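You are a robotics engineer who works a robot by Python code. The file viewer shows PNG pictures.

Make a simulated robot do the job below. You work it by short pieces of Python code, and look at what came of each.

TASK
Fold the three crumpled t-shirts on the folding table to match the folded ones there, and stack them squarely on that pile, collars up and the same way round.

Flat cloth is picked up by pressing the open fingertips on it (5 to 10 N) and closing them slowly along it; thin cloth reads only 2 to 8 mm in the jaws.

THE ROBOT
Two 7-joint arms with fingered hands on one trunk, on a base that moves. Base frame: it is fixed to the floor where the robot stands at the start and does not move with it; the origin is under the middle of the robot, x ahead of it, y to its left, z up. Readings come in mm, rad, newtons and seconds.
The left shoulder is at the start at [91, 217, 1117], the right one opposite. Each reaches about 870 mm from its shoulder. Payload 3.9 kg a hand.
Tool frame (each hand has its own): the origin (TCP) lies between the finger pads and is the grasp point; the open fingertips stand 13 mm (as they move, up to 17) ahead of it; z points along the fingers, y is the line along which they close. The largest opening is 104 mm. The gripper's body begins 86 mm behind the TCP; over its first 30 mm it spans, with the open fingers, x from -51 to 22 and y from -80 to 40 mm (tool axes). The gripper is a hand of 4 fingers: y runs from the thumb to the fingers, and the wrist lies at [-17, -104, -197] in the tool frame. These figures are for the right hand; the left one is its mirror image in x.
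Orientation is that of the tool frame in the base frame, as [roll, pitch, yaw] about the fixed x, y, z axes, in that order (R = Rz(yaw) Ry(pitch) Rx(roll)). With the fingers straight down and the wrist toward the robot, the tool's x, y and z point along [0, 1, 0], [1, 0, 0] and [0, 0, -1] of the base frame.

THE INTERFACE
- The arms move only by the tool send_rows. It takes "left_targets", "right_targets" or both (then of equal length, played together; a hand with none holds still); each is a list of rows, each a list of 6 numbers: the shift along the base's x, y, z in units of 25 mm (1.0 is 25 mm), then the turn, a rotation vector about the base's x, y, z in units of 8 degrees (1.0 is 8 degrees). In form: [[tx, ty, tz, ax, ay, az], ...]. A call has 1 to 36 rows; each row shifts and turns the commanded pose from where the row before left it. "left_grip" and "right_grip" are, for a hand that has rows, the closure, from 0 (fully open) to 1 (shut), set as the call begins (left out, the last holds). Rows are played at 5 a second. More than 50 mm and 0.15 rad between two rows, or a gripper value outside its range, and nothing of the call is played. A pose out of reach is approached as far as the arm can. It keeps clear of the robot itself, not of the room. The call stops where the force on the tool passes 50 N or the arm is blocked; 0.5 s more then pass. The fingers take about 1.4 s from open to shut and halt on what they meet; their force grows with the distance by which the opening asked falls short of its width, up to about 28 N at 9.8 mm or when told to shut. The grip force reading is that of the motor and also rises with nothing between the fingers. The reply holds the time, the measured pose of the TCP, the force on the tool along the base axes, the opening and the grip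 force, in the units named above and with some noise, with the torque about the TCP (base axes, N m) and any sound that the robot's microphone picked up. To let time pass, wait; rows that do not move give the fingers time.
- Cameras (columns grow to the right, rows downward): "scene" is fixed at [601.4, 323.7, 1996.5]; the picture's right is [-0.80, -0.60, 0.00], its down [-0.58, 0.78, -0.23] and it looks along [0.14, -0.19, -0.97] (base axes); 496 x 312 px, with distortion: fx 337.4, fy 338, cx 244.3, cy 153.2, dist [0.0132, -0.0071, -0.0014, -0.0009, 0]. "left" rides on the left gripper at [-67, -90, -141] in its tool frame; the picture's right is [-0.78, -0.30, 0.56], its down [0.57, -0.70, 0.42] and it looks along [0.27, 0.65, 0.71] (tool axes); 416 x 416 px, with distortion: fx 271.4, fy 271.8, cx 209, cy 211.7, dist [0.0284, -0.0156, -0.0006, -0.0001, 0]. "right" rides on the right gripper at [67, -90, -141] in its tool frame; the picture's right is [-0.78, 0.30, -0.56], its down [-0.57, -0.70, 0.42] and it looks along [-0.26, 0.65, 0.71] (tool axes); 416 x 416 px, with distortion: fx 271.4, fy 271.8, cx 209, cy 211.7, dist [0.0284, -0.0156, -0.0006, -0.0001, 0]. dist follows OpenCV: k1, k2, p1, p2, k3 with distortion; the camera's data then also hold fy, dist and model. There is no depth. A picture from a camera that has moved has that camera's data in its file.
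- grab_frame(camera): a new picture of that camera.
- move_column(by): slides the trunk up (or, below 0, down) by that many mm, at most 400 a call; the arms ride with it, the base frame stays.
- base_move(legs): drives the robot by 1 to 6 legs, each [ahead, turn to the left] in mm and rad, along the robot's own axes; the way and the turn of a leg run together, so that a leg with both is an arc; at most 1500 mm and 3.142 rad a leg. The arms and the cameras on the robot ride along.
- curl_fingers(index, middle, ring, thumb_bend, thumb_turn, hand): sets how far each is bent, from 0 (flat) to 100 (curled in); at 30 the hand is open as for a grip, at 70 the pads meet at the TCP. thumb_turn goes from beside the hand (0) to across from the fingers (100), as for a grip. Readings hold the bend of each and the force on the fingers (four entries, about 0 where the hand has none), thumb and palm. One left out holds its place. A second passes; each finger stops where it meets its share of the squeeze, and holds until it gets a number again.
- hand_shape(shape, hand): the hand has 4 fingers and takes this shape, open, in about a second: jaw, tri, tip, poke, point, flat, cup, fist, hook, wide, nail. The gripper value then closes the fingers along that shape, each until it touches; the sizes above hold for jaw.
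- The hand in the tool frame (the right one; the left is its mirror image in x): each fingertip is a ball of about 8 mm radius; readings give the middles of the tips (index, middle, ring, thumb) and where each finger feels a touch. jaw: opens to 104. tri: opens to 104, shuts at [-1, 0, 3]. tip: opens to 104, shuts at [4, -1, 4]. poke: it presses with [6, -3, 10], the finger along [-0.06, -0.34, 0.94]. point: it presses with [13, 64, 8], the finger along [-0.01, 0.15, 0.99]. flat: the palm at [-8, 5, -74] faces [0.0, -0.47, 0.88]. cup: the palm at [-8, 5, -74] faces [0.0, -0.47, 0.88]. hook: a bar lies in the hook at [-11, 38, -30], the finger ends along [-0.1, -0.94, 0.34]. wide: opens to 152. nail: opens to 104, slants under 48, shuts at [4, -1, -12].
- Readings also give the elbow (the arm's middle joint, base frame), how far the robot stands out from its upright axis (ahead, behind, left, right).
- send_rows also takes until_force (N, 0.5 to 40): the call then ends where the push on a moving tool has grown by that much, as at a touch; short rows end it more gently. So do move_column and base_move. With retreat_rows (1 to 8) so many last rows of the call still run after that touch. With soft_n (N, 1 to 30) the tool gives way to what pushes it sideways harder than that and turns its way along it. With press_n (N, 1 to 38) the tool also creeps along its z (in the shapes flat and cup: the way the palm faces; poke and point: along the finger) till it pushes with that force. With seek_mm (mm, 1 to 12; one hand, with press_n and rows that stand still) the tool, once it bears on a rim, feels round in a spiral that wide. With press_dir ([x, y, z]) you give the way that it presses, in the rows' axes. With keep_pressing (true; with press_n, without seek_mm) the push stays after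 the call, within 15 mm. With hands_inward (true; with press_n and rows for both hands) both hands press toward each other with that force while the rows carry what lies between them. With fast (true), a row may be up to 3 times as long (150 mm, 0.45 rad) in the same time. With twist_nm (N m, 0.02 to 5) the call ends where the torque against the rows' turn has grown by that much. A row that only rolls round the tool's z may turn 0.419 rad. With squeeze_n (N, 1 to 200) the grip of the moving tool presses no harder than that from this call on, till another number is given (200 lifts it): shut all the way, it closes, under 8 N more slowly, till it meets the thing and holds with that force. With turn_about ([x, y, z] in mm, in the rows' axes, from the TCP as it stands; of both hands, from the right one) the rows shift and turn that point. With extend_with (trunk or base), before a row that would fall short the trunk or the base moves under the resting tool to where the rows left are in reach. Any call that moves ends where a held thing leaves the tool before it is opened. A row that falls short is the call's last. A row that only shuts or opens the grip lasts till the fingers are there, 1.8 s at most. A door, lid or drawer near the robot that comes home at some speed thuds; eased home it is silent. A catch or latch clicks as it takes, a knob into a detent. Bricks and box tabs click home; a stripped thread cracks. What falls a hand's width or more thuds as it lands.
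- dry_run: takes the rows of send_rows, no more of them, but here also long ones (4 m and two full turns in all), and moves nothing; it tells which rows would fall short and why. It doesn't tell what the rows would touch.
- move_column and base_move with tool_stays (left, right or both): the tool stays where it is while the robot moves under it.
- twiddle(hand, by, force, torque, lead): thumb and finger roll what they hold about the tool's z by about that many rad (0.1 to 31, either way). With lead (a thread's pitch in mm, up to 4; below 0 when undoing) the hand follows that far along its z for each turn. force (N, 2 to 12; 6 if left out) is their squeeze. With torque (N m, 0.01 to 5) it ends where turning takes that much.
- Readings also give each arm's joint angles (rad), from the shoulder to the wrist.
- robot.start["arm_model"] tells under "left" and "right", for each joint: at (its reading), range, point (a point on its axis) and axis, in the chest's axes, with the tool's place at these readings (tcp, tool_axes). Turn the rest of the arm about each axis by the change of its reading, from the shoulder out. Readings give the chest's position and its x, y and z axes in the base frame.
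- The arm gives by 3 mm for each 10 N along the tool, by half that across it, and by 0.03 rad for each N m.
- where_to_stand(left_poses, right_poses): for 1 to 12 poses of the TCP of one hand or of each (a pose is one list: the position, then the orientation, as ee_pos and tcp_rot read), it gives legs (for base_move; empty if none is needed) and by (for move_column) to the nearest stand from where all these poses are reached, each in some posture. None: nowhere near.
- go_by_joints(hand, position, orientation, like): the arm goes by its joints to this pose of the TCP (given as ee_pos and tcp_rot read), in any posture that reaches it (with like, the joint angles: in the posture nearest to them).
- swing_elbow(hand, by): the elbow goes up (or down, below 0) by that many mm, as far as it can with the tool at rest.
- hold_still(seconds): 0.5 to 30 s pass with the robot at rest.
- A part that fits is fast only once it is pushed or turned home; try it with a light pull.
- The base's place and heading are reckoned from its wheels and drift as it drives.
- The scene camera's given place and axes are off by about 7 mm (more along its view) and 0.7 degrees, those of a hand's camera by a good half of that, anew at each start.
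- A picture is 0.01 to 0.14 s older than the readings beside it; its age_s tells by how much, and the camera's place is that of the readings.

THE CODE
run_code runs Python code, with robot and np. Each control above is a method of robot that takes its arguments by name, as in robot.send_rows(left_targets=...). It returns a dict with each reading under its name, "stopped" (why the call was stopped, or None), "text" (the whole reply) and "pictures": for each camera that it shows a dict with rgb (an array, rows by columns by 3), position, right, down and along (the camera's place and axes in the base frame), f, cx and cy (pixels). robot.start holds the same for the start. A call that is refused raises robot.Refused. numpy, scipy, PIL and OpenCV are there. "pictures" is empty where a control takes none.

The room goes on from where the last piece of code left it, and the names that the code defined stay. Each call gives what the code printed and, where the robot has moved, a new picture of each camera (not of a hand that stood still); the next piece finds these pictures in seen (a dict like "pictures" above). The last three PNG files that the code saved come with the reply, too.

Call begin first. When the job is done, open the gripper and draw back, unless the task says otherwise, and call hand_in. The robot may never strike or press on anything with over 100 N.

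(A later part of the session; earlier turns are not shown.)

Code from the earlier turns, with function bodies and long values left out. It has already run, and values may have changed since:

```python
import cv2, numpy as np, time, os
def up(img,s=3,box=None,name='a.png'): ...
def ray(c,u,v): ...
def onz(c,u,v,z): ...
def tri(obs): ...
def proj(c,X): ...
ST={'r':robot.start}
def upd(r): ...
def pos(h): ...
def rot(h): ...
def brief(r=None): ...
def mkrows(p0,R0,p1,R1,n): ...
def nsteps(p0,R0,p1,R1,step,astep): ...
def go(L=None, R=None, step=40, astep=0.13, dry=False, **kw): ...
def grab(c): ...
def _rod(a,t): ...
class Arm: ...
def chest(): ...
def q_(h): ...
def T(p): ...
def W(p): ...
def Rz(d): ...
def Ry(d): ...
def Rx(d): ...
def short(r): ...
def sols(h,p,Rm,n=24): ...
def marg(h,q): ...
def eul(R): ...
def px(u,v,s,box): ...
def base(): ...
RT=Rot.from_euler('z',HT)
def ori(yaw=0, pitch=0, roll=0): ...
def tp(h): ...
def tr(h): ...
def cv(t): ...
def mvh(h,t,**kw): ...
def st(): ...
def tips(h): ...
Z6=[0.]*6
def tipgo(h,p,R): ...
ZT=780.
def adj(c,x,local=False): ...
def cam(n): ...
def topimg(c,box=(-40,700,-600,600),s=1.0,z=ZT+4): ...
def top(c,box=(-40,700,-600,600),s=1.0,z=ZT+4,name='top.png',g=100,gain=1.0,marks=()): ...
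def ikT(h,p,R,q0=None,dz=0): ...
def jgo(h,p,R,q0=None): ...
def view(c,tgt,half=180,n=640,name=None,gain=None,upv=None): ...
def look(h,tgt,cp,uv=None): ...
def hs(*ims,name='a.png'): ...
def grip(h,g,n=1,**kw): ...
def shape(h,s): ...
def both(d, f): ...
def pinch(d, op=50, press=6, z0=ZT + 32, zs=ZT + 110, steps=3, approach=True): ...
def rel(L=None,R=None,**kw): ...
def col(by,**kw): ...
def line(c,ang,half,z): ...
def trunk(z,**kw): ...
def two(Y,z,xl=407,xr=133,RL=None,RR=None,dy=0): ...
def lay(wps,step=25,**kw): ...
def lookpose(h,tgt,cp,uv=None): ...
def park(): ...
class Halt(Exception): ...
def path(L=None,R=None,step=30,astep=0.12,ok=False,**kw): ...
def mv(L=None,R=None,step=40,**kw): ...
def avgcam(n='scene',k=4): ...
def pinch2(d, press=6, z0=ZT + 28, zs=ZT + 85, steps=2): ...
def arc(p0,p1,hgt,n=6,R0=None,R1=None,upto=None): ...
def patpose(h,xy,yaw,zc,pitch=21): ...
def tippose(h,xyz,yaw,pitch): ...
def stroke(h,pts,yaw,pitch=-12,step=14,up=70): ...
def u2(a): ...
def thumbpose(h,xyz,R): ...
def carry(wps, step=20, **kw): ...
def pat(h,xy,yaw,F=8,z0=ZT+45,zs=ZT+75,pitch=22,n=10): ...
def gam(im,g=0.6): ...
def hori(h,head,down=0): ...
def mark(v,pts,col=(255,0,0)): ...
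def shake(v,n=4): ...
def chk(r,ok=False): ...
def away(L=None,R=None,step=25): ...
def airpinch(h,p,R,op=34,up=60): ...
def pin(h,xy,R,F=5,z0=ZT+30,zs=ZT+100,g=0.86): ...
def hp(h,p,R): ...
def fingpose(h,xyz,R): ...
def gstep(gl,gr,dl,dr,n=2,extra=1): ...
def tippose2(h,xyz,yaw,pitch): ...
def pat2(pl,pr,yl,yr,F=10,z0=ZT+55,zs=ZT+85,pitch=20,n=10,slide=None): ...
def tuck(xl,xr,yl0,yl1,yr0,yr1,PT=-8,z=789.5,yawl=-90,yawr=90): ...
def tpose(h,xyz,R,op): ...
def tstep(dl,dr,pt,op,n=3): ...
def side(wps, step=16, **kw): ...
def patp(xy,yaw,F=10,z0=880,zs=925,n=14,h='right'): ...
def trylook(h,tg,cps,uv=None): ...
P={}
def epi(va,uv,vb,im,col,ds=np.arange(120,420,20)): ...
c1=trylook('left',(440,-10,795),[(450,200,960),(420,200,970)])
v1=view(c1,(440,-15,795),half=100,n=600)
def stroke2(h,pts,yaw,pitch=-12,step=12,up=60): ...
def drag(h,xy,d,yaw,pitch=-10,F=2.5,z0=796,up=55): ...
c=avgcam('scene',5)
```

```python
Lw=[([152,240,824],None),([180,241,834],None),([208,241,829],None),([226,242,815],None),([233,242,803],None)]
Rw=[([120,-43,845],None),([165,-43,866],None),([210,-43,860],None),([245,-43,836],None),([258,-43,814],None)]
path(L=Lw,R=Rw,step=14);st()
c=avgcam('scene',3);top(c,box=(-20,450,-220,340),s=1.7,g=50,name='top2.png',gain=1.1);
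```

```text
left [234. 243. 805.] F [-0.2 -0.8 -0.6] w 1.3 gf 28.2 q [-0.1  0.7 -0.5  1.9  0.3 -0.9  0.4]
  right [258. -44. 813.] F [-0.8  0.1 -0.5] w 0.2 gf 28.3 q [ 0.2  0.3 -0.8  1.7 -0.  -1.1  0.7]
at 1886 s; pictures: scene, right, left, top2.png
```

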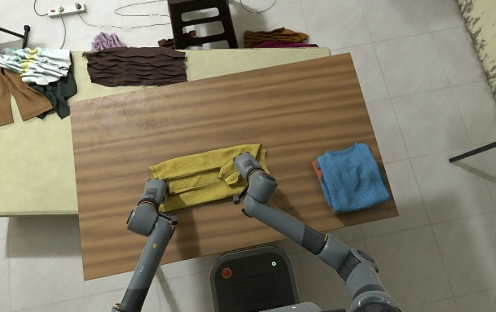

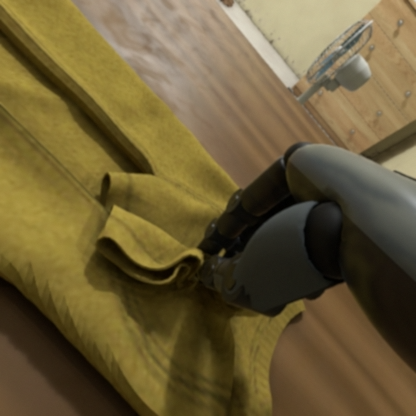

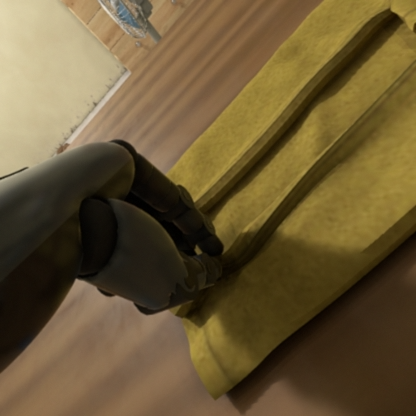

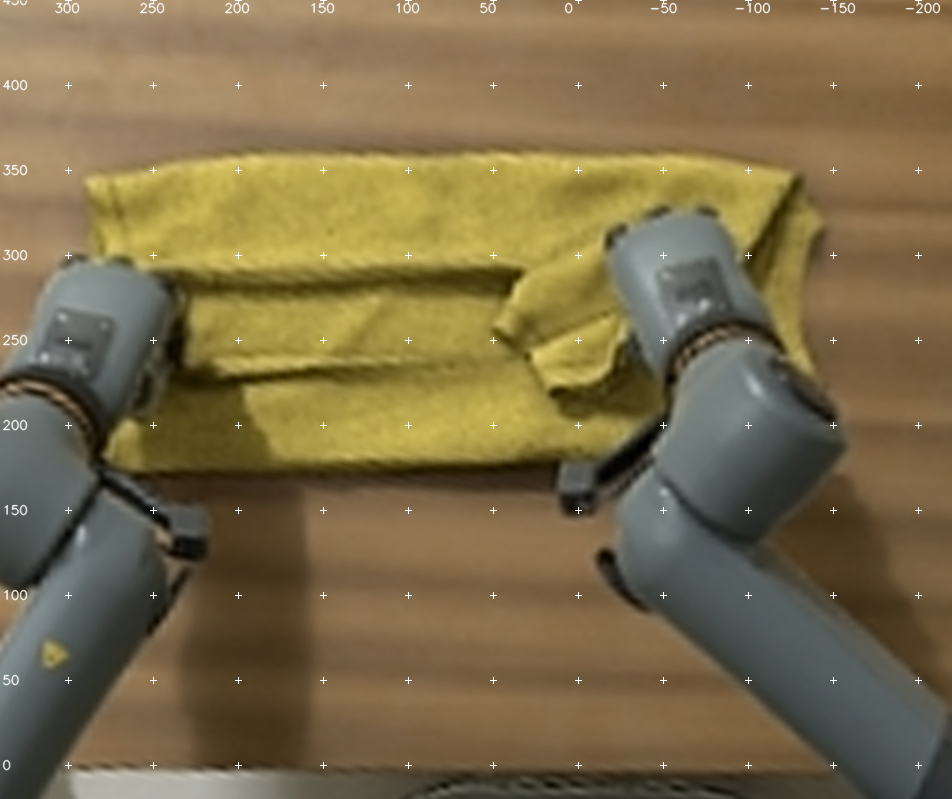

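```python
rel(L=[7,0,-2],R=[-8,0,-2],step=6)
grip('both',.72,n=3)
away(L=[24,0,4],R=[26,0,2],step=8)
away(L=[4,0,45],R=[4,0,45],step=15)
i1=gam(cam('left')['rgb']);i2=gam(cam('right')['rgb'])
away(L=[0,0,25],R=[0,0,25],step=15)
hs(i1,gam(cam('left')['rgb']),i2,gam(cam('right')['rgb']));st()
```

```text
left [269. 242. 876.] F [-0.1  0.3 -0.5] w 28.9 gf 0.2 q [ 0.   0.7 -0.4  2.   0.4 -1.   0.4]
  right [280. -45. 885.] F [-0.5  0.2 -0.1] w 30.8 gf 0.1 q [ 0.3  0.3 -0.7  1.8  0.1 -1.2  0.6]
at 1892 s; pictures: scene, right, left, a.png
```

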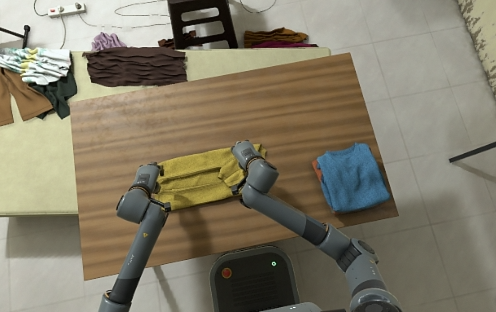

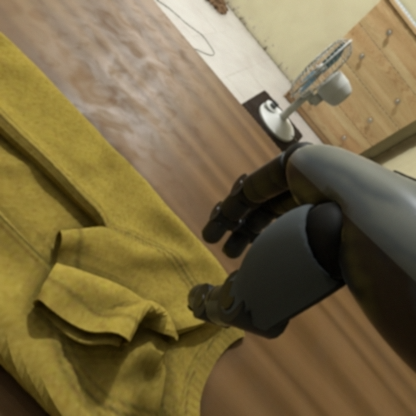

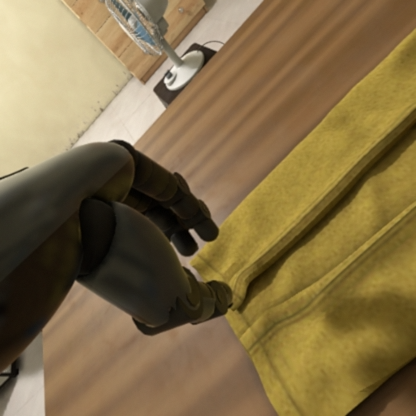

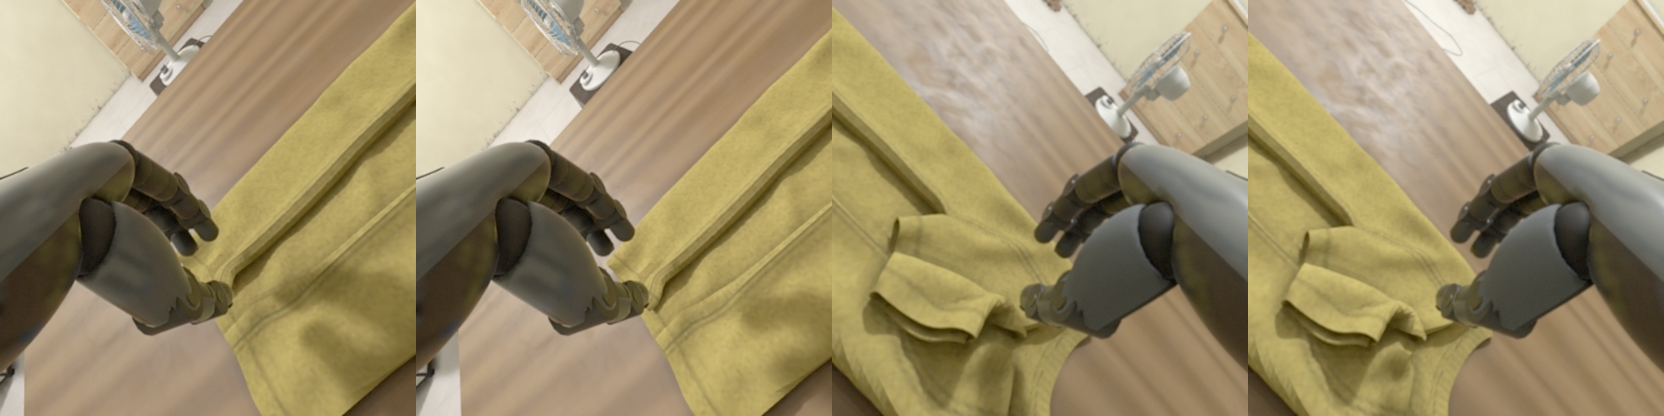

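```python
mv(L=([280,400,930],ori(-50,10)),R=([220,-280,980],ori(50,10)))
c=avgcam('scene',5);top(c,box=(100,430,-200,330),s=2.0,g=50,name='top2.png',gain=1.1);st()
```

```text
left [280. 401. 929.] F [-1.  -0.2 -0.1] w 28.9 gf 0.0 q [ 0.1  1.1 -0.1  1.6  1.7 -1.  -1. ]
  right [ 218. -279.  979.] F [-0.2  0.5 -0.1] w 30.8 gf 0.1 q [-0.1  1.1 -0.1  2.1  1.4 -1.  -0.5]
at 1893 s; pictures: scene, right, left, top2.png
```

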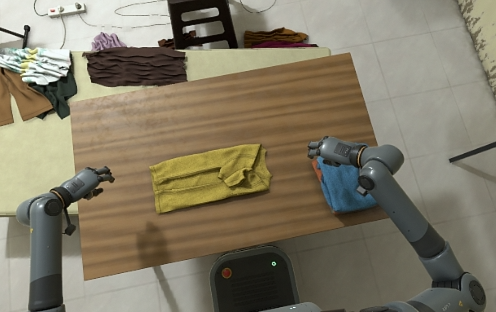

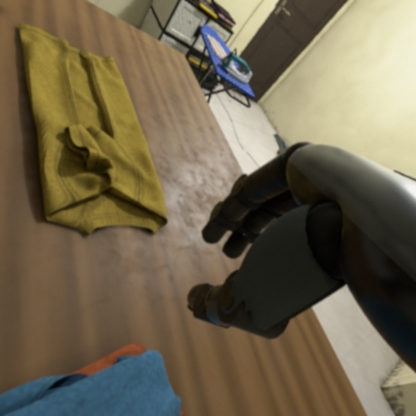

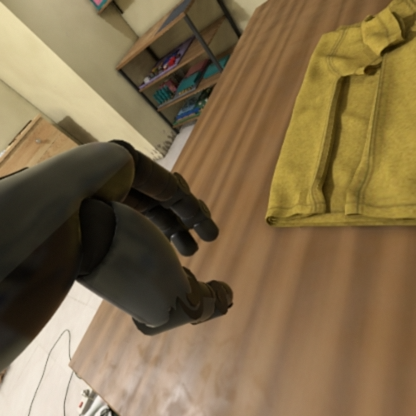

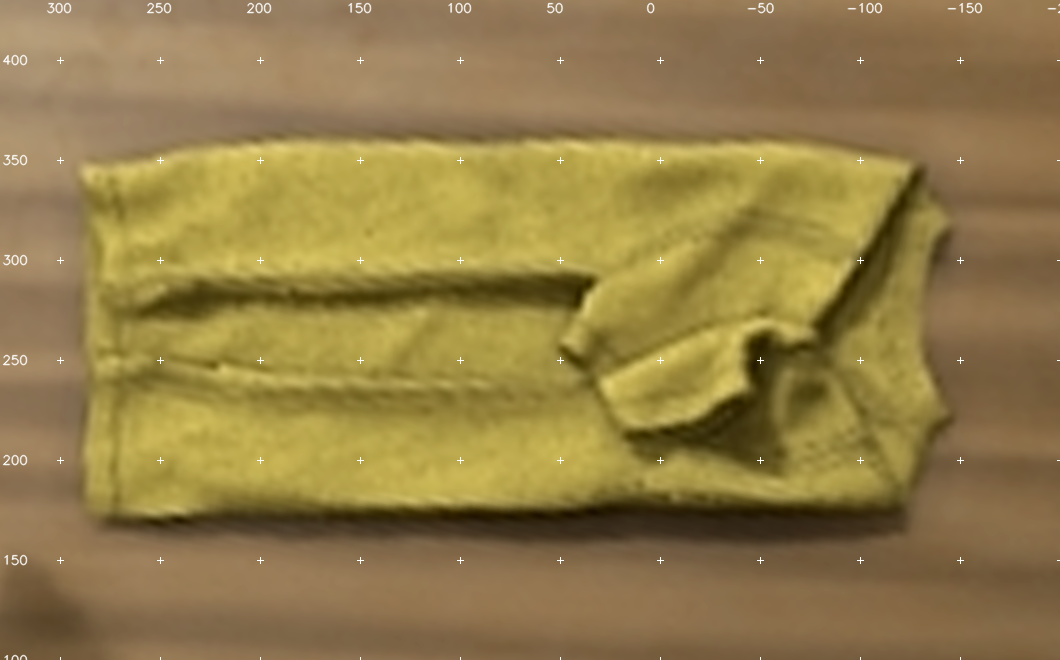

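```python
shape('right','flat')
pin('left',(203,68),ori(-85,0),F=8,z0=ZT+30,zs=ZT+80)
stroke2('right',[(180,-22,802),(230,-18,799),(330,-8,797)],62,pitch=-8)
away(L=[0,0,60],step=15)
mv(L=([280,400,930],ori(-50,10)),R=([200,-300,990],ori(50,10)))
c=avgcam('scene',5);top(c,box=(100,430,-200,330),s=2.0,g=50,name='top2.png',gain=1.1);st()
```

```text
pin [203.  67. 795.]
end [-0.4, -0.3, 0.2]
  left [281. 400. 929.] F [-0.1 -0.1  0.2] w 15.5 gf 0.1 q [ 0.1  1.1 -0.1  1.6  1.7 -1.  -0.9]
  right [ 198. -300.  990.] F [-0.9  0.3  0.5] w 95.9 gf 0.1 q [-0.2  1.1  0.1  2.2  1.5 -1.  -0.5]
at 1912 s; pictures: scene, right, left, top2.png
```

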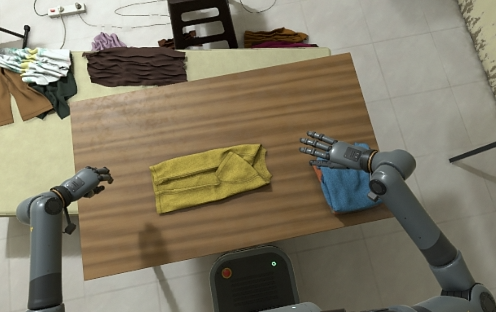

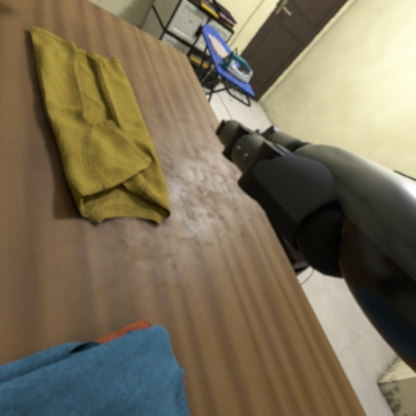

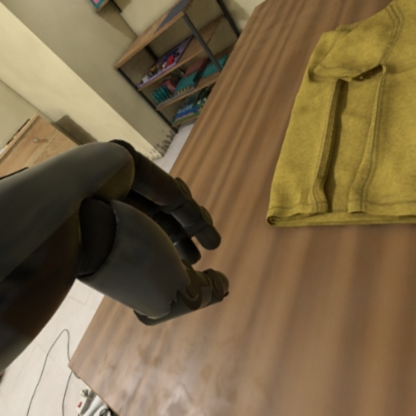

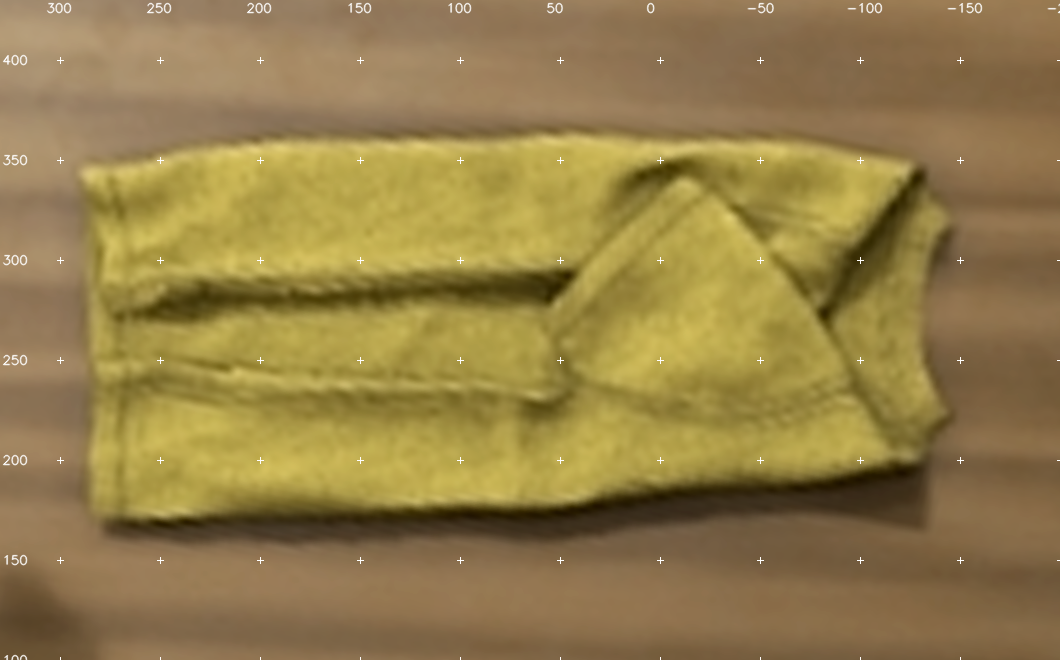

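```python
shape('left','flat')
for pl,pr in (((198,245),(205,-80)),((198,165),(200,-5)),((335,165),(335,-5)),((330,245),(332,-80)),((335,85),(262,-40))):
    pat2(pl,pr,-18,12,F=14,n=8,z0=ZT+22,zs=ZT+65)
mv(L=([250,430,930],ori(-50,15)),R=([150,-300,1000],ori(40,15)))
c=avgcam('scene',5);top(c,box=(100,430,-200,330),s=2.0,g=50,name='top2.png',gain=1.1);st()
```

```text
! stops so far: 1
  ! stopped in row 8 (right hand): the arm was blocked (upper arm on the robot's body); the commanded pose is now the measured one
pat [792. 791. 791.] [790. 791. 790.] [0.6, -0.1, 4.1] [0.4, 1.2, 5.3]
  ! stops so far: 1
  ! stops so far: 1
  ! stops so far: 1
  ! stops so far: 1
pat [790. 792. 790.] [793. 793. 792.] [0.4, 1.1, 7.5] [-1.5, 0.5, 8.3]
  ! stops so far: 1
  ! stops so far: 1
  ! stops so far: 1
  ! stops so far: 1
pat [790. 789. 789.] [788. 788. 794.] [0.9, -1.3, 10.7] [0.2, -0.2, 8.2]
  ! stops so far: 1
  ! stops so far: 1
  ! stops so far: 1
  ! stops so far: 1
pat [790. 787. 786.] [789. 789. 790.] [1.9, -0.9, 6.3] [0.0, -0.8, 9.0]
  ! stops so far: 1
  ! stops so far: 1
  ! stops so far: 1
  ! stops so far: 1
pat [789. 787. 789.] [792. 793. 791.] [0.1, 0.3, 11.2] [0.6, -0.3, 10.8]
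  ! stops so far: 1
  ! stops so far: 1
  left [250. 430. 930.] F [-1.1 -0.7  0. ] w 0.0 gf 0.0 q [ 0.9  1.6 -1.8  1.5  0.2  0.7  1. ]
  right [ 150. -298.  999.] F [ 0.7  0.1 -0.2] w 96.1 gf 0.0 q [-1.   1.7  0.3  2.2 -0.2  0.2  1.4]
at 1948 s; hardest press of base, trunk or arm so far: 72 N; pictures: scene, right, left, top2.png
```

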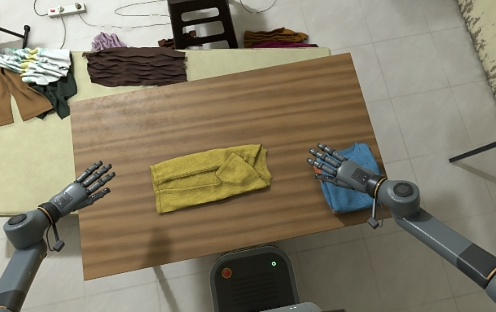

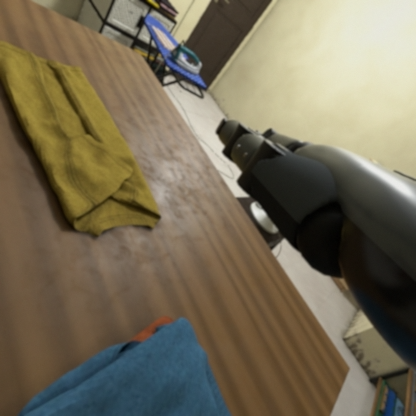

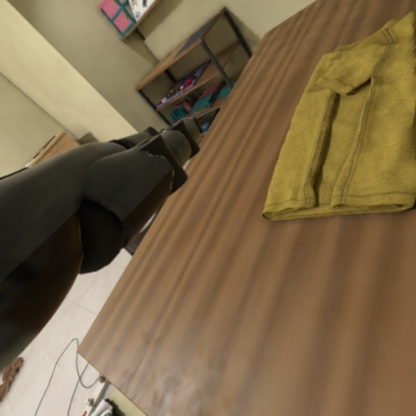

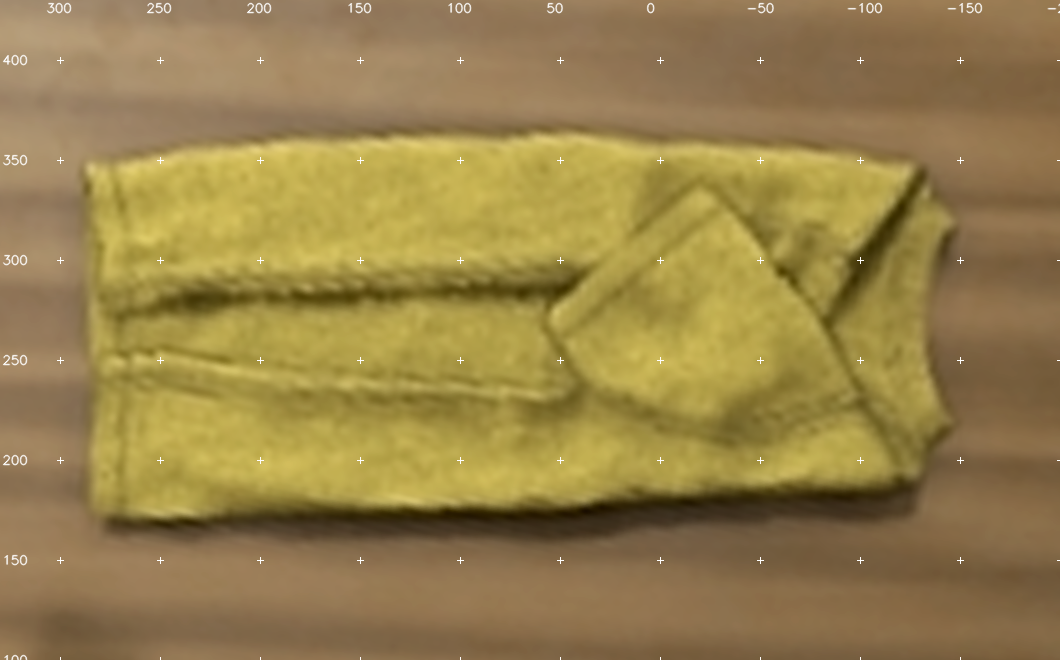

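```python
print([k for k in ST['r'].keys()])
def short(r):
    for l in r['text'].split('\n'):
        if 'so far' in l: continue
        if 'reach' in l or 'stop' in l or 'sound' in l or 'heard' in l: print('  !',l)
    if r.get('stopped') and 'blocked' in r['stopped']: st();raise Halt(r['stopped'])
def elb(h):
    c,Rc=chest();return Rc.T@(np.array(ST['r'][h+'_elbow'])-c)
shape('both','tri')
jgo('left',(300,380,950),ori(-70,0));jgo('right',(230,-200,1020),ori(50,0))
st()
```

```text
['stopped', 'text', 't', 'left_ee_pos', 'left_tcp_rot', 'left_ft_force', 'left_moment', 'left_width', 'left_finger_force', 'left_shape', 'left_bend', 'left_finger forces', 'left_fingertips', 'left_joint angles', 'left_elbow', 'right_ee_pos', 'right_tcp_rot', 'right_ft_force', 'right_moment', 'right_width', 'right_finger_force', 'right_shape', 'right_bend', 'right_finger forces', 'right_fingertips', 'right_joint angles', 'right_elbow', "left joints allow a turn about the tool's z of", "right joints allow a turn about the tool's z of", 'trunk travel left (down, up)', 'robot x, y, heading', 'stands out', 'chest position', 'chest axes', 'hardest press of base, trunk or arm so far', 'stops so far', 'pictures']
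  left [301. 379. 950.] F [-0.  -0.6  0.5] w 93.5 gf 0.0 q [ 0.4  1.1 -0.4  1.4  1.7 -1.3 -1.1]
  right [ 229. -200. 1019.] F [-0.9 -0.5 -1. ] w 101.6 gf 0.0 q [ 0.3  1.2 -0.4  2.2  1.2 -1.1 -0. ]
at 1957 s; hardest press of base, trunk or arm so far: 72 N; pictures: scene, right, left
```

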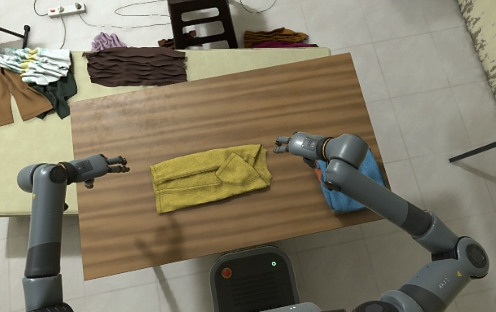

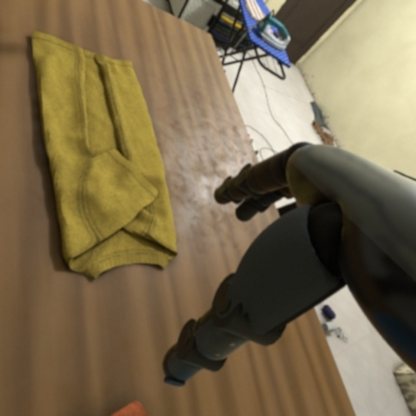

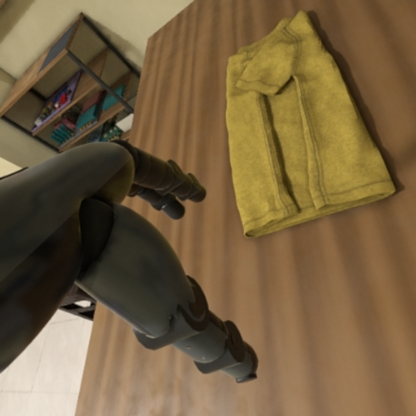

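```python
trunk(1220,tool_stays='both');grip('both',1-32/104,n=3)
RLh=ori(-85,0);RRh=ori(80,0)
mv(L=([326,276,870],RLh),R=([196,276,870],RRh))
mv(L=([326,276,806],RLh),R=([196,276,806],RRh),step=20)
st();print(elb('left').round(),elb('right').round(),ST['r']['stands out'])
```

```text
left [325. 276. 807.] F [-0.7 -0.7  0.3] w 32.1 gf 0.0 q [ 0.6  0.8 -0.5  1.2  1.6 -1.3 -1.3]
  right [196. 274. 804.] F [-0.8 -0.6 -0.3] w 32.0 gf 0.0 q [ 1.1 -0.  -1.4  1.1  1.1 -0.7  0. ]
[ 247.  405. -143.] [ 325. -137. -134.] [641.0, 243.0, 483.0, 296.0]
at 1967 s; hardest press of base, trunk or arm so far: 72 N; pictures: scene, right, left
```

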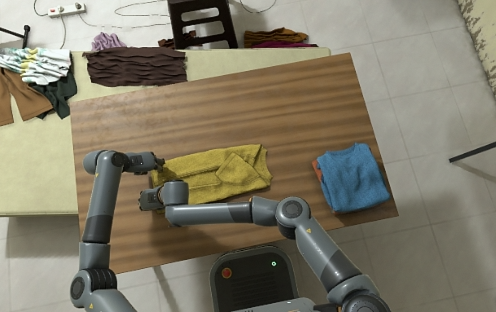

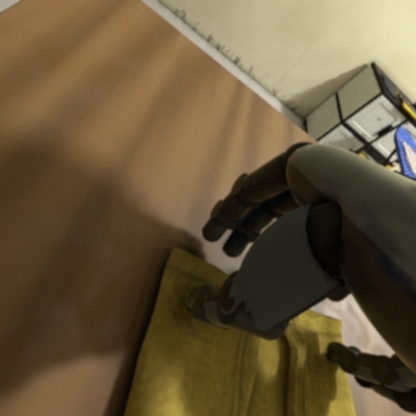

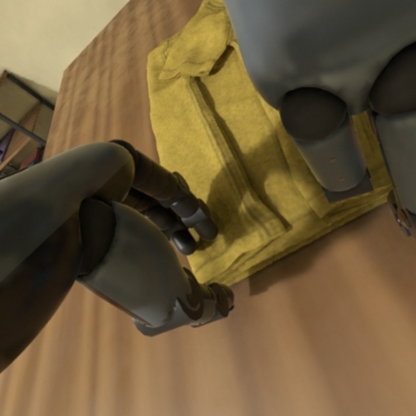

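```python
pinch2({'left':dict(p=(326,276),R=RLh,op=32,sh=(0,-9)),'right':dict(p=(196,276),R=RRh,op=32,sh=(0,-9))},z0=ZT+24,zs=None)
rel(L=[0,-12,42],R=[0,-12,42],step=12);st()
hs(gam(cam('left')['rgb']),gam(cam('right')['rgb']))
```

```text
pressed {'left': [325.0, 274.0, 795.0], 'right': [196.0, 278.0, 795.0]}
shut {'left': ([324.0, 268.0, 795.0], 2.8, 27.9), 'right': ([195.0, 269.0, 793.0], 1.6, 28.7)}
  ! stopped in row 3 (right hand): the force on the tool passed its limit at 78 N (the readings are from after the stop); the commanded pose is now the measured one
  left [325. 262. 806.] F [-0.4 -0.3 -0.2] w 2.1 gf 27.9 q [ 0.6  0.8 -0.6  1.3  1.6 -1.3 -1.3]
  right [197. 263. 805.] F [ 0.8  0.3 -0.9] w 1.1 gf 28.1 q [ 1.1  0.  -1.4  1.2  1.1 -0.7  0. ]
Traceback (most recent call last):
  File "code23", line 18, in rel
    return mv(L=None if L is None else (tp('left')+L,None),R=None if R is None else (tp('right')+R,None),**kw)
  File "code48", line 27, in mv
    return path(L=None if L is None else [L],R=None if R is None else [R],step=step,**kw)
  File "code48", line 23, in path
    r=chk(upd(robot.send_rows(**{h+'_targets':v[i:i+36] for h,v in rows.items()},**kw)),ok)
  File "code98", line 6, in chk
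    if (m or r['stopped']) and not ok: st();raise Halt('fell short or stopped')
                                            ^^^^^^^^^^^^^^^^^^^^^^^^^^^^^^^^^^^
Halt: fell short or stopped
at 1974 s; hardest force stop 78 N; hardest press of base, trunk or arm so far: 72 N; pictures: scene, right, left
```

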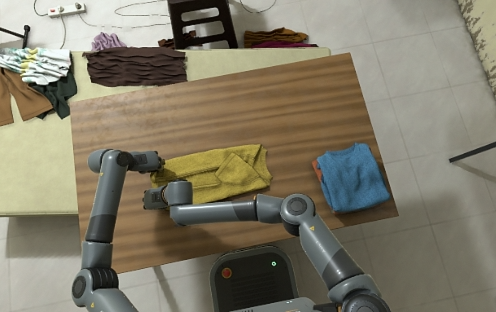

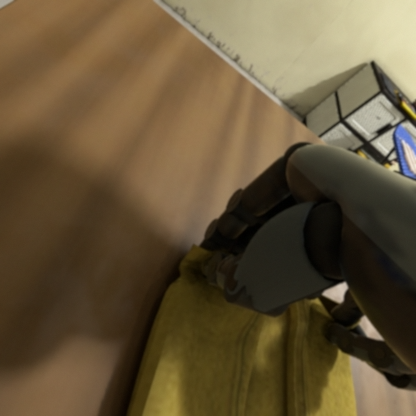

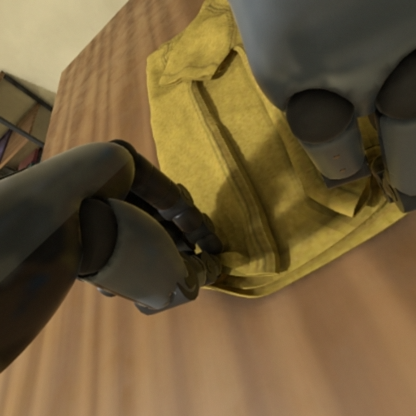

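```python
print(ST['r']['text'][:1500])
d=RT.apply([0,-1.2,4.])/25;rows=[[*map(float,d),0,0,0]]*8
r=upd(robot.send_rows(left_targets=rows,right_targets=rows,until_force=6));short(r);st()
hs(gam(cam('left')['rgb']),gam(cam('right')['rgb']))
```

```text
t: 1974.5
left_ee_pos: [991.6, 333.3, 806.2]
left_tcp_rot: [-3.139, -0.001, -0.652]
left_ft_force: [-0.5, 0.1, -0.2]
left_moment: [0.0, 0.01, -0.02]
left_width: 2.1
left_finger_force: 27.9
left_shape: tri
left_bend: [69.0, 72.0, 100.0, 69.0, 100.0]
left_finger forces: [0.0, 0.1, 0.0, 0.1, 0.0, 0.0]
left_fingertips: [[-7.9, 10.3, 4.5], [11.2, 3.5, 1.2], [30.3, -4.8, -63.9], [-0.8, -4.7, 0.2]]
left_joint angles: [0.607, 0.812, -0.552, 1.257, 1.599, -1.302, -1.279]
left_elbow: [829.8, 660.2, 1070.6]
right_ee_pos: [896.9, 419.6, 805.4]
right_tcp_rot: [-3.14, 0.003, 2.235]
right_ft_force: [0.8, -0.3, -0.9]
right_moment: [0.03, 0.01, -0.01]
right_width: 1.1
right_finger_force: 28.1
right_shape: tri
right_bend: [71.0, 72.0, 100.0, 70.0, 100.0]
right_finger forces: [0.0, 0.0, 0.0, 0.0, 0.0, 0.0]
right_fingertips: [[7.3, 5.9, 3.6], [-11.1, 3.2, 2.2], [-29.7, -4.6, -64.0], [-0.1, -2.3, -0.8]]
right_joint angles: [1.117, 0.017, -1.442, 1.211, 1.08, -0.703, 0.04]
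right_elbow: [511.7, 201.6, 1089.4]
left joints allow a turn about the tool's z of: [0.873, -1.047]
right joints allow a turn about the tool's z of: [1.047, -0.524]
trunk travel left (down, up): [-672.0, 268.0]
robot x, y, heading: [374.9, 537.2, -0.75]
stands out: [642.0, 243.0, 481.0, 294.0]
chest position: [374.1, 538.7, 1219.1]
chest axes: [[0.7287, -0.6849, -0.0009], [0.6849, 0.7287, -0.0003], [0.0009, -0.0004, 1.0]]
hardest press of base, trunk or arm so far: 72 N
stops so far: 2, the hardest at 78 N
stopped in row 3 (righ
  left [326. 253. 839.] F [ 0.3 -0.7 -0.7] w 2.1 gf 28.0 q [ 0.6  0.8 -0.5  1.3  1.6 -1.3 -1.2]
  right [197. 253. 836.] F [0.9 0.3 0.3] w 1.1 gf 29.1 q [ 1.1  0.1 -1.4  1.3  1.1 -0.8  0.1]
at 1979 s; hardest press of base, trunk or arm so far: 72 N; pictures: scene, right, left, a.png
```

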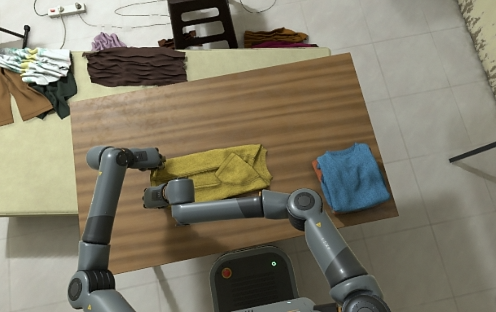

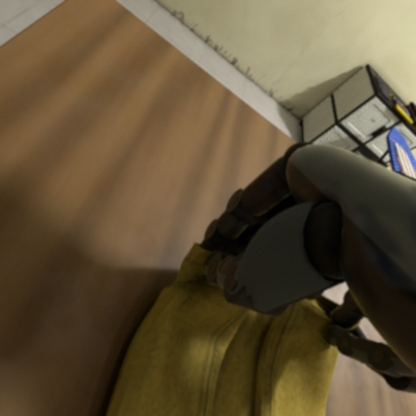

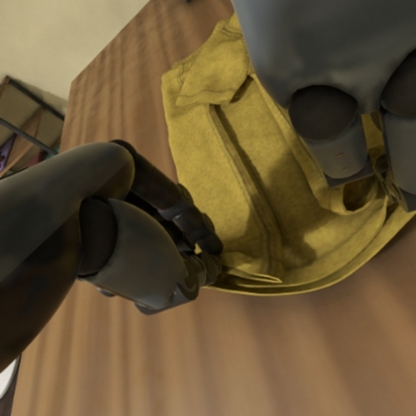

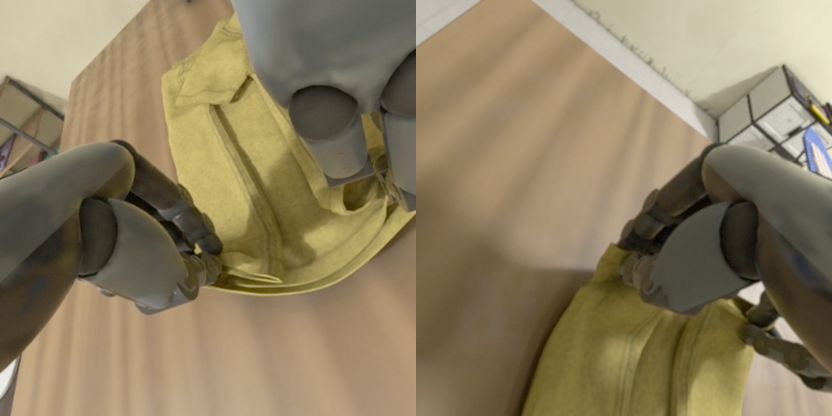

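```python
pts=[(225,860,0),(180,895,.1),(125,922,.25),(60,930,.45),(-10,912,.7),(-70,868,.9),(-96,832,1),(-102,818,1)]
Lw=[([331+7*f,y,z],ori(-85,-28*f)) for y,z,f in pts];Rw=[([192+7*f,y,z],ori(80,12*f)) for y,z,f in pts]
path(L=Lw,R=Rw,step=20,dry=True)
path(L=Lw,R=Rw,step=16);st()
c=avgcam('scene',3);top(c,box=(100,430,-200,200),s=2.2,g=50,name='top2.png',gain=1.1,z=ZT+12)
hs(gam(cam('left')['rgb']),gam(cam('right')['rgb']))
```

```text
25 ['left hand would fall short: row 25 (row 25: the arm is stretched; short by 8.0 mm and 0.0 rad; the last pose is in reach with the trunk moved by -50.0 mm; with extend_with the robot looks for a place from which the rows are in reach)']
  ! stopped in row 21 (right hand): the force on the tool passed its limit at 92 N (the readings are from after the stop); the commanded pose is now the measured one
  left [336.  20. 920.] F [ 0.1  0.2 -0.4] w 2.4 gf 27.6 q [ 1.   0.5 -0.9  1.4  1.3 -1.4 -0.5]
  right [196.  22. 920.] F [0.4 1.  1.4] w 0.0 gf 28.2 q [ 1.   1.  -1.2  2.1  1.3 -0.7 -0.1]
Traceback (most recent call last):
  File "code212", line 5, in <module>
    path(L=Lw,R=Rw,step=16);st()
    ~~~~^^^^^^^^^^^^^^^^^^^
  File "code48", line 23, in path
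    r=chk(upd(robot.send_rows(**{h+'_targets':v[i:i+36] for h,v in rows.items()},**kw)),ok)
  File "code98", line 6, in chk
    if (m or r['stopped']) and not ok: st();raise Halt('fell short or stopped')
                                            ^^^^^^^^^^^^^^^^^^^^^^^^^^^^^^^^^^^
Halt: fell short or stopped
at 1983 s; hardest force stop 92 N; hardest press of base, trunk or arm so far: 72 N; pictures: scene, right, left
```

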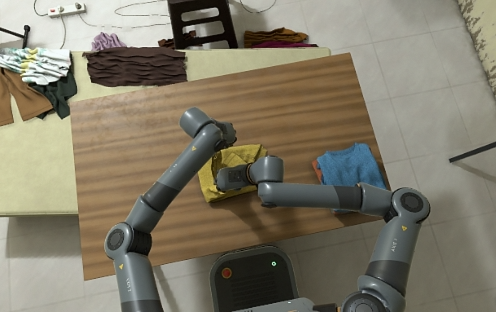

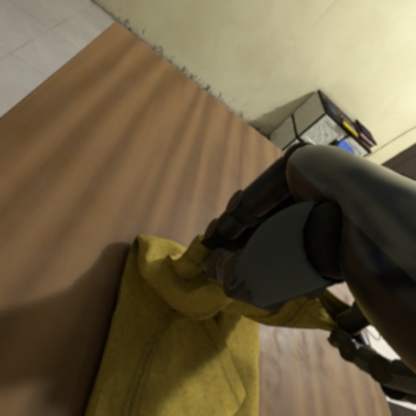

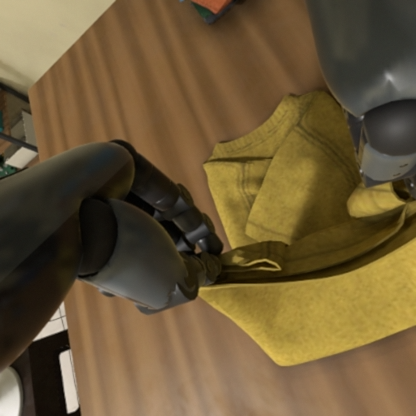

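```python
r=upd(robot.send_rows(right_targets=[Z6]*4,right_grip=0.7));short(r);print(r['right_ft_force'],r['right_width'],r['right_finger forces'])
r=upd(robot.send_rows(left_targets=[Z6]*3,left_grip=1.0,squeeze_n=12));short(r);print(r['left_ft_force'],r['left_width'],r['left_finger_force'])
hs(gam(cam('left')['rgb']),gam(cam('right')['rgb']));st()
```

```text
[-0.4, 0.5, -1.0] 32.7 [0.1, 0.1, 0.1, 0.0, 0.0, 0.0]
[0.1, 0.3, 0.2] 0.9 12.6
  left [335.  18. 921.] F [-0.1  0.3  0.2] w 0.9 gf 12.6 q [ 1.   0.5 -0.9  1.4  1.3 -1.4 -0.5]
  right [196.  19. 919.] F [-0.2  0.1  0.3] w 32.7 gf 0.1 q [ 1.   1.  -1.2  2.1  1.3 -0.7 -0.1]
at 1990 s; hardest press of base, trunk or arm so far: 72 N; pictures: scene, right, a.png
```

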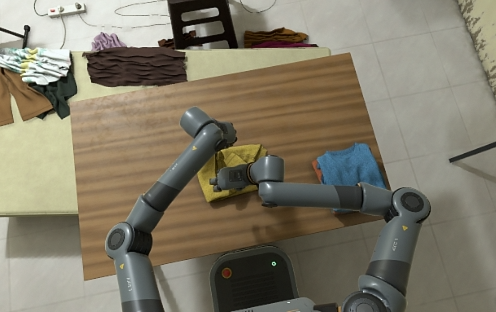

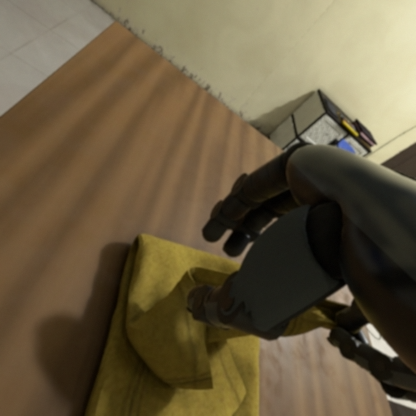

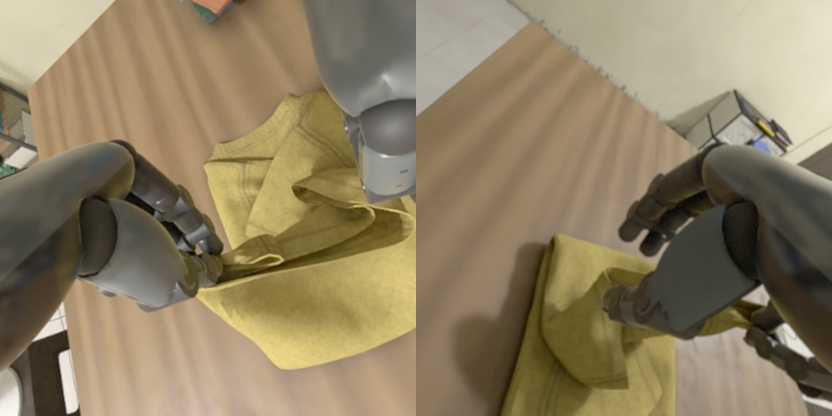

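```python
def slow(L=None,R=None,step=5,F=6):
    n=int(np.ceil(max(np.linalg.norm(v) for v in (L,R) if v is not None)/step));a={}
    for h,v in (('left',L),('right',R)):
        if v is not None: a[h+'_targets']=[[*map(float,RT.apply(v)/25/n),0,0,0]]*n
    r=upd(robot.send_rows(**a,until_force=F));short(r);return r
slow(R=[-10,-10,35])
hs(gam(cam('left')['rgb']),gam(cam('right')['rgb']));st()
```

```text
left [335.  18. 921.] F [ 0.5 -0.5 -0.6] w 0.0 gf 12.3 q [ 1.   0.5 -0.9  1.4  1.3 -1.4 -0.5]
  right [186.   9. 955.] F [-0.  -0.7  0.3] w 32.7 gf 0.0 q [ 1.   1.  -1.1  2.2  1.4 -0.8 -0.1]
at 1992 s; hardest press of base, trunk or arm so far: 72 N; pictures: scene, right, a.png
```

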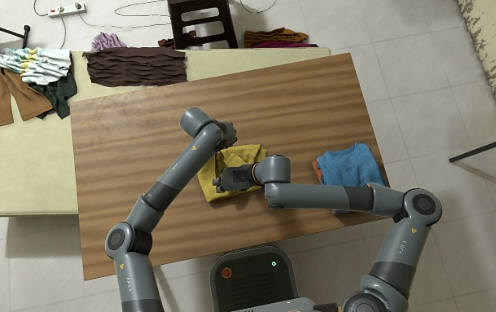

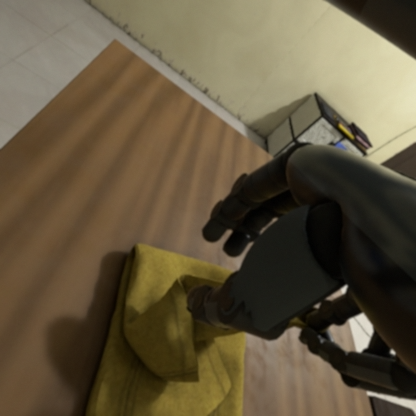

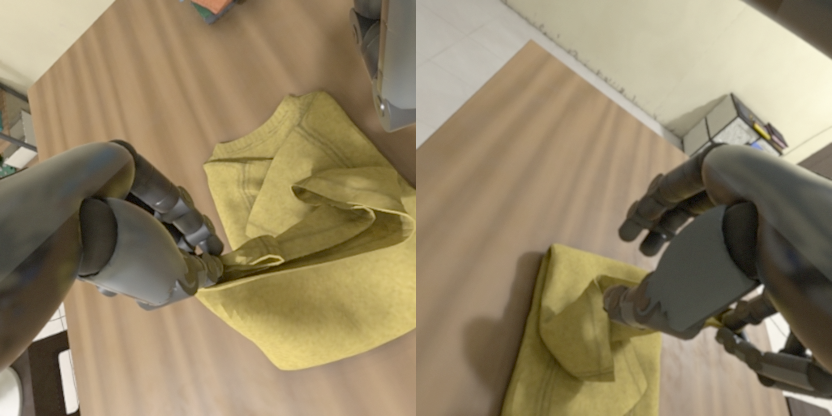

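```python
mv(R=([120,-150,1000],ori(45,15)))
trunk(1150,tool_stays='both')
pts=[(-10,908,.7),(-50,878,.85)]
path(L=[([331+7*f,y,z],ori(-85,-28*f)) for y,z,f in pts],step=7)
c1=cam('right');v1=view(c1,(260,0,830),half=170,n=700)
c=avgcam('scene',3);i2=top(c,box=(100,430,-200,200),s=2.0,g=50,name=None,gain=1.1,z=ZT+12);hs(gam(v1['rgb']),i2);st()
```

```text
! right hand out of reach, approached as far as the arm can: row 6 (row 6: joint 3, 4 at its end (1 is at the shoulder); short by 32.0 mm and 0.105 rad)
  left [336.  18. 922.] F [ 0.2  0.6 -0.2] w 0.0 gf 11.7 q [ 1.   0.5 -0.9  1.4  1.3 -1.4 -0.5]
  right [ 133. -122.  991.] F [ 0.4 -0.   0.9] w 32.5 gf 0.1 q [ 2.   1.7 -2.6  2.5 -0.2 -0.1  1.5]
Traceback (most recent call last):
  File "code215", line 2, in <module>
    mv(R=([120,-150,1000],ori(45,15)))
    ~~^^^^^^^^^^^^^^^^^^^^^^^^^^^^^^^^
  File "code48", line 27, in mv
    return path(L=None if L is None else [L],R=None if R is None else [R],step=step,**kw)
  File "code48", line 23, in path
    r=chk(upd(robot.send_rows(**{h+'_targets':v[i:i+36] for h,v in rows.items()},**kw)),ok)
  File "code98", line 6, in chk
    if (m or r['stopped']) and not ok: st();raise Halt('fell short or stopped')
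                                            ^^^^^^^^^^^^^^^^^^^^^^^^^^^^^^^^^^^
Halt: fell short or stopped
at 1995 s; hardest press of base, trunk or arm so far: 72 N; pictures: scene, right
```

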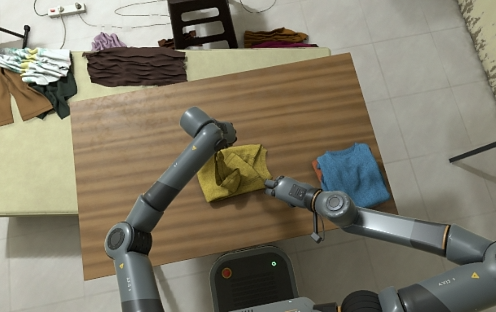

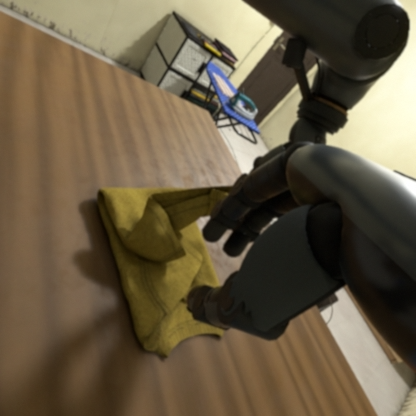

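```python
jgo('right',(190,-260,1020),ori(45,10))
trunk(1170,tool_stays='both')
tg=(250,30,860)
c1=cam('right');v1=view(c1,tg,half=130,n=650)
c=avgcam('scene',4);v2=view(c,tg,half=130,n=650);hs(gam(v1['rgb']),gam(v2['rgb']));st()
```

```text
left [336.  19. 922.] F [-0.1  0.1 -0.1] w 0.0 gf 11.9 q [ 1.1  0.5 -0.8  1.4  1.3 -1.5 -0.5]
  right [ 191. -261. 1022.] F [ 0.6  0.8 -0.1] w 32.5 gf 0.1 q [ 0.   1.   0.3  2.4  1.4 -1.4 -0.1]
at 2001 s; hardest press of base, trunk or arm so far: 72 N; pictures: scene, right, a.png
```

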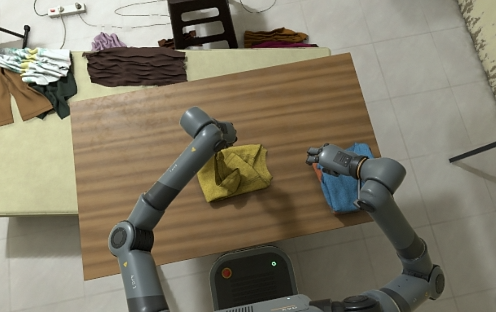

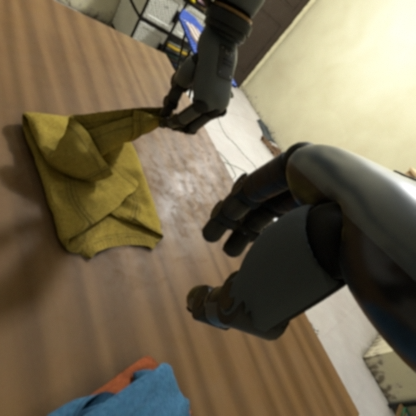

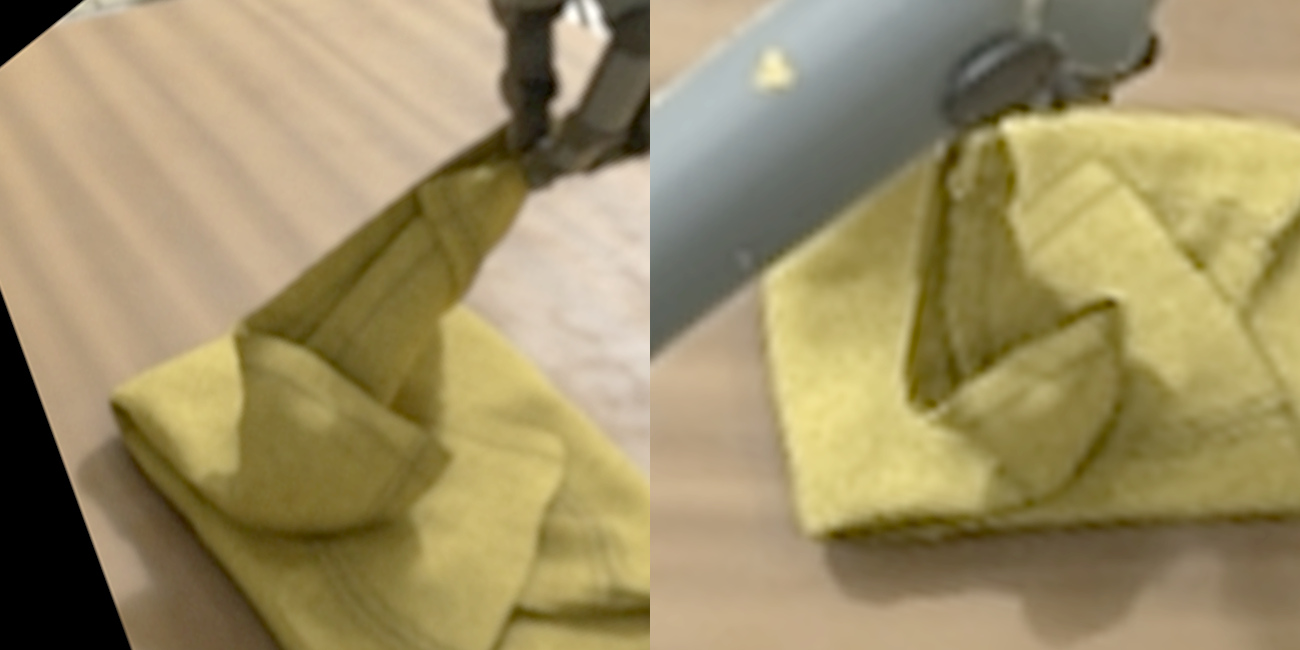

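```python
for n,obs in (('apex',[(v1,240,330),(v2,272,418)]),('flapcorner',[(v1,440,440),(v2,463,305)]),('foldnear',[(v1,113,400),(v2,160,535)]),('bend',[(v1,265,530),(v2,385,497)])):
    p,e=tri(obs);P[n]=T(p);print(n,T(p).round(),np.round(e,1))
```

```text
apex [217.  50. 856.] [4.4 4.4]
flapcorner [265. -27. 836.] [2.7 2.7]
foldnear [177. 100. 799.] [3.8 3.8]
bend [198.   4. 791.] [8.5 8.5]
at 2001 s; hardest press of base, trunk or arm so far: 72 N; pictures: none, as the robot has not moved
```

```python
Rg=ori(56,0);g=np.array([231,40,842.])
grip('right',1-44/104,n=2)
r=path(R=[([200,-80,960],Rg),([222,36,905],Rg)],step=20,dry=True)
path(R=[([200,-80,960],Rg),([222,36,905],Rg)],step=20)
i1=mark(view(cam('right'),g,half=70,n=500),[g,P['apex']])
slow(R=g-tp('right'),step=5)
i2=mark(view(cam('right'),g,half=70,n=500),[g,P['apex']]);i3=mark(view(cam('left'),g,half=70,n=500),[g,P['apex']]);hs(i1,i2,i3);st()
```

```text
17 ['every row is in reach']
  left [336.  19. 922.] F [-0.1 -0.1 -0.6] w 0.0 gf 12.2 q [ 1.1  0.5 -0.8  1.4  1.3 -1.5 -0.5]
  right [233.  40. 842.] F [-0.8 -0.   0.6] w 43.7 gf 0.0 q [ 0.6  0.5 -0.9  2.   0.7 -1.2  0.2]
at 2009 s; hardest press of base, trunk or arm so far: 72 N; pictures: scene, right, a.png
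```

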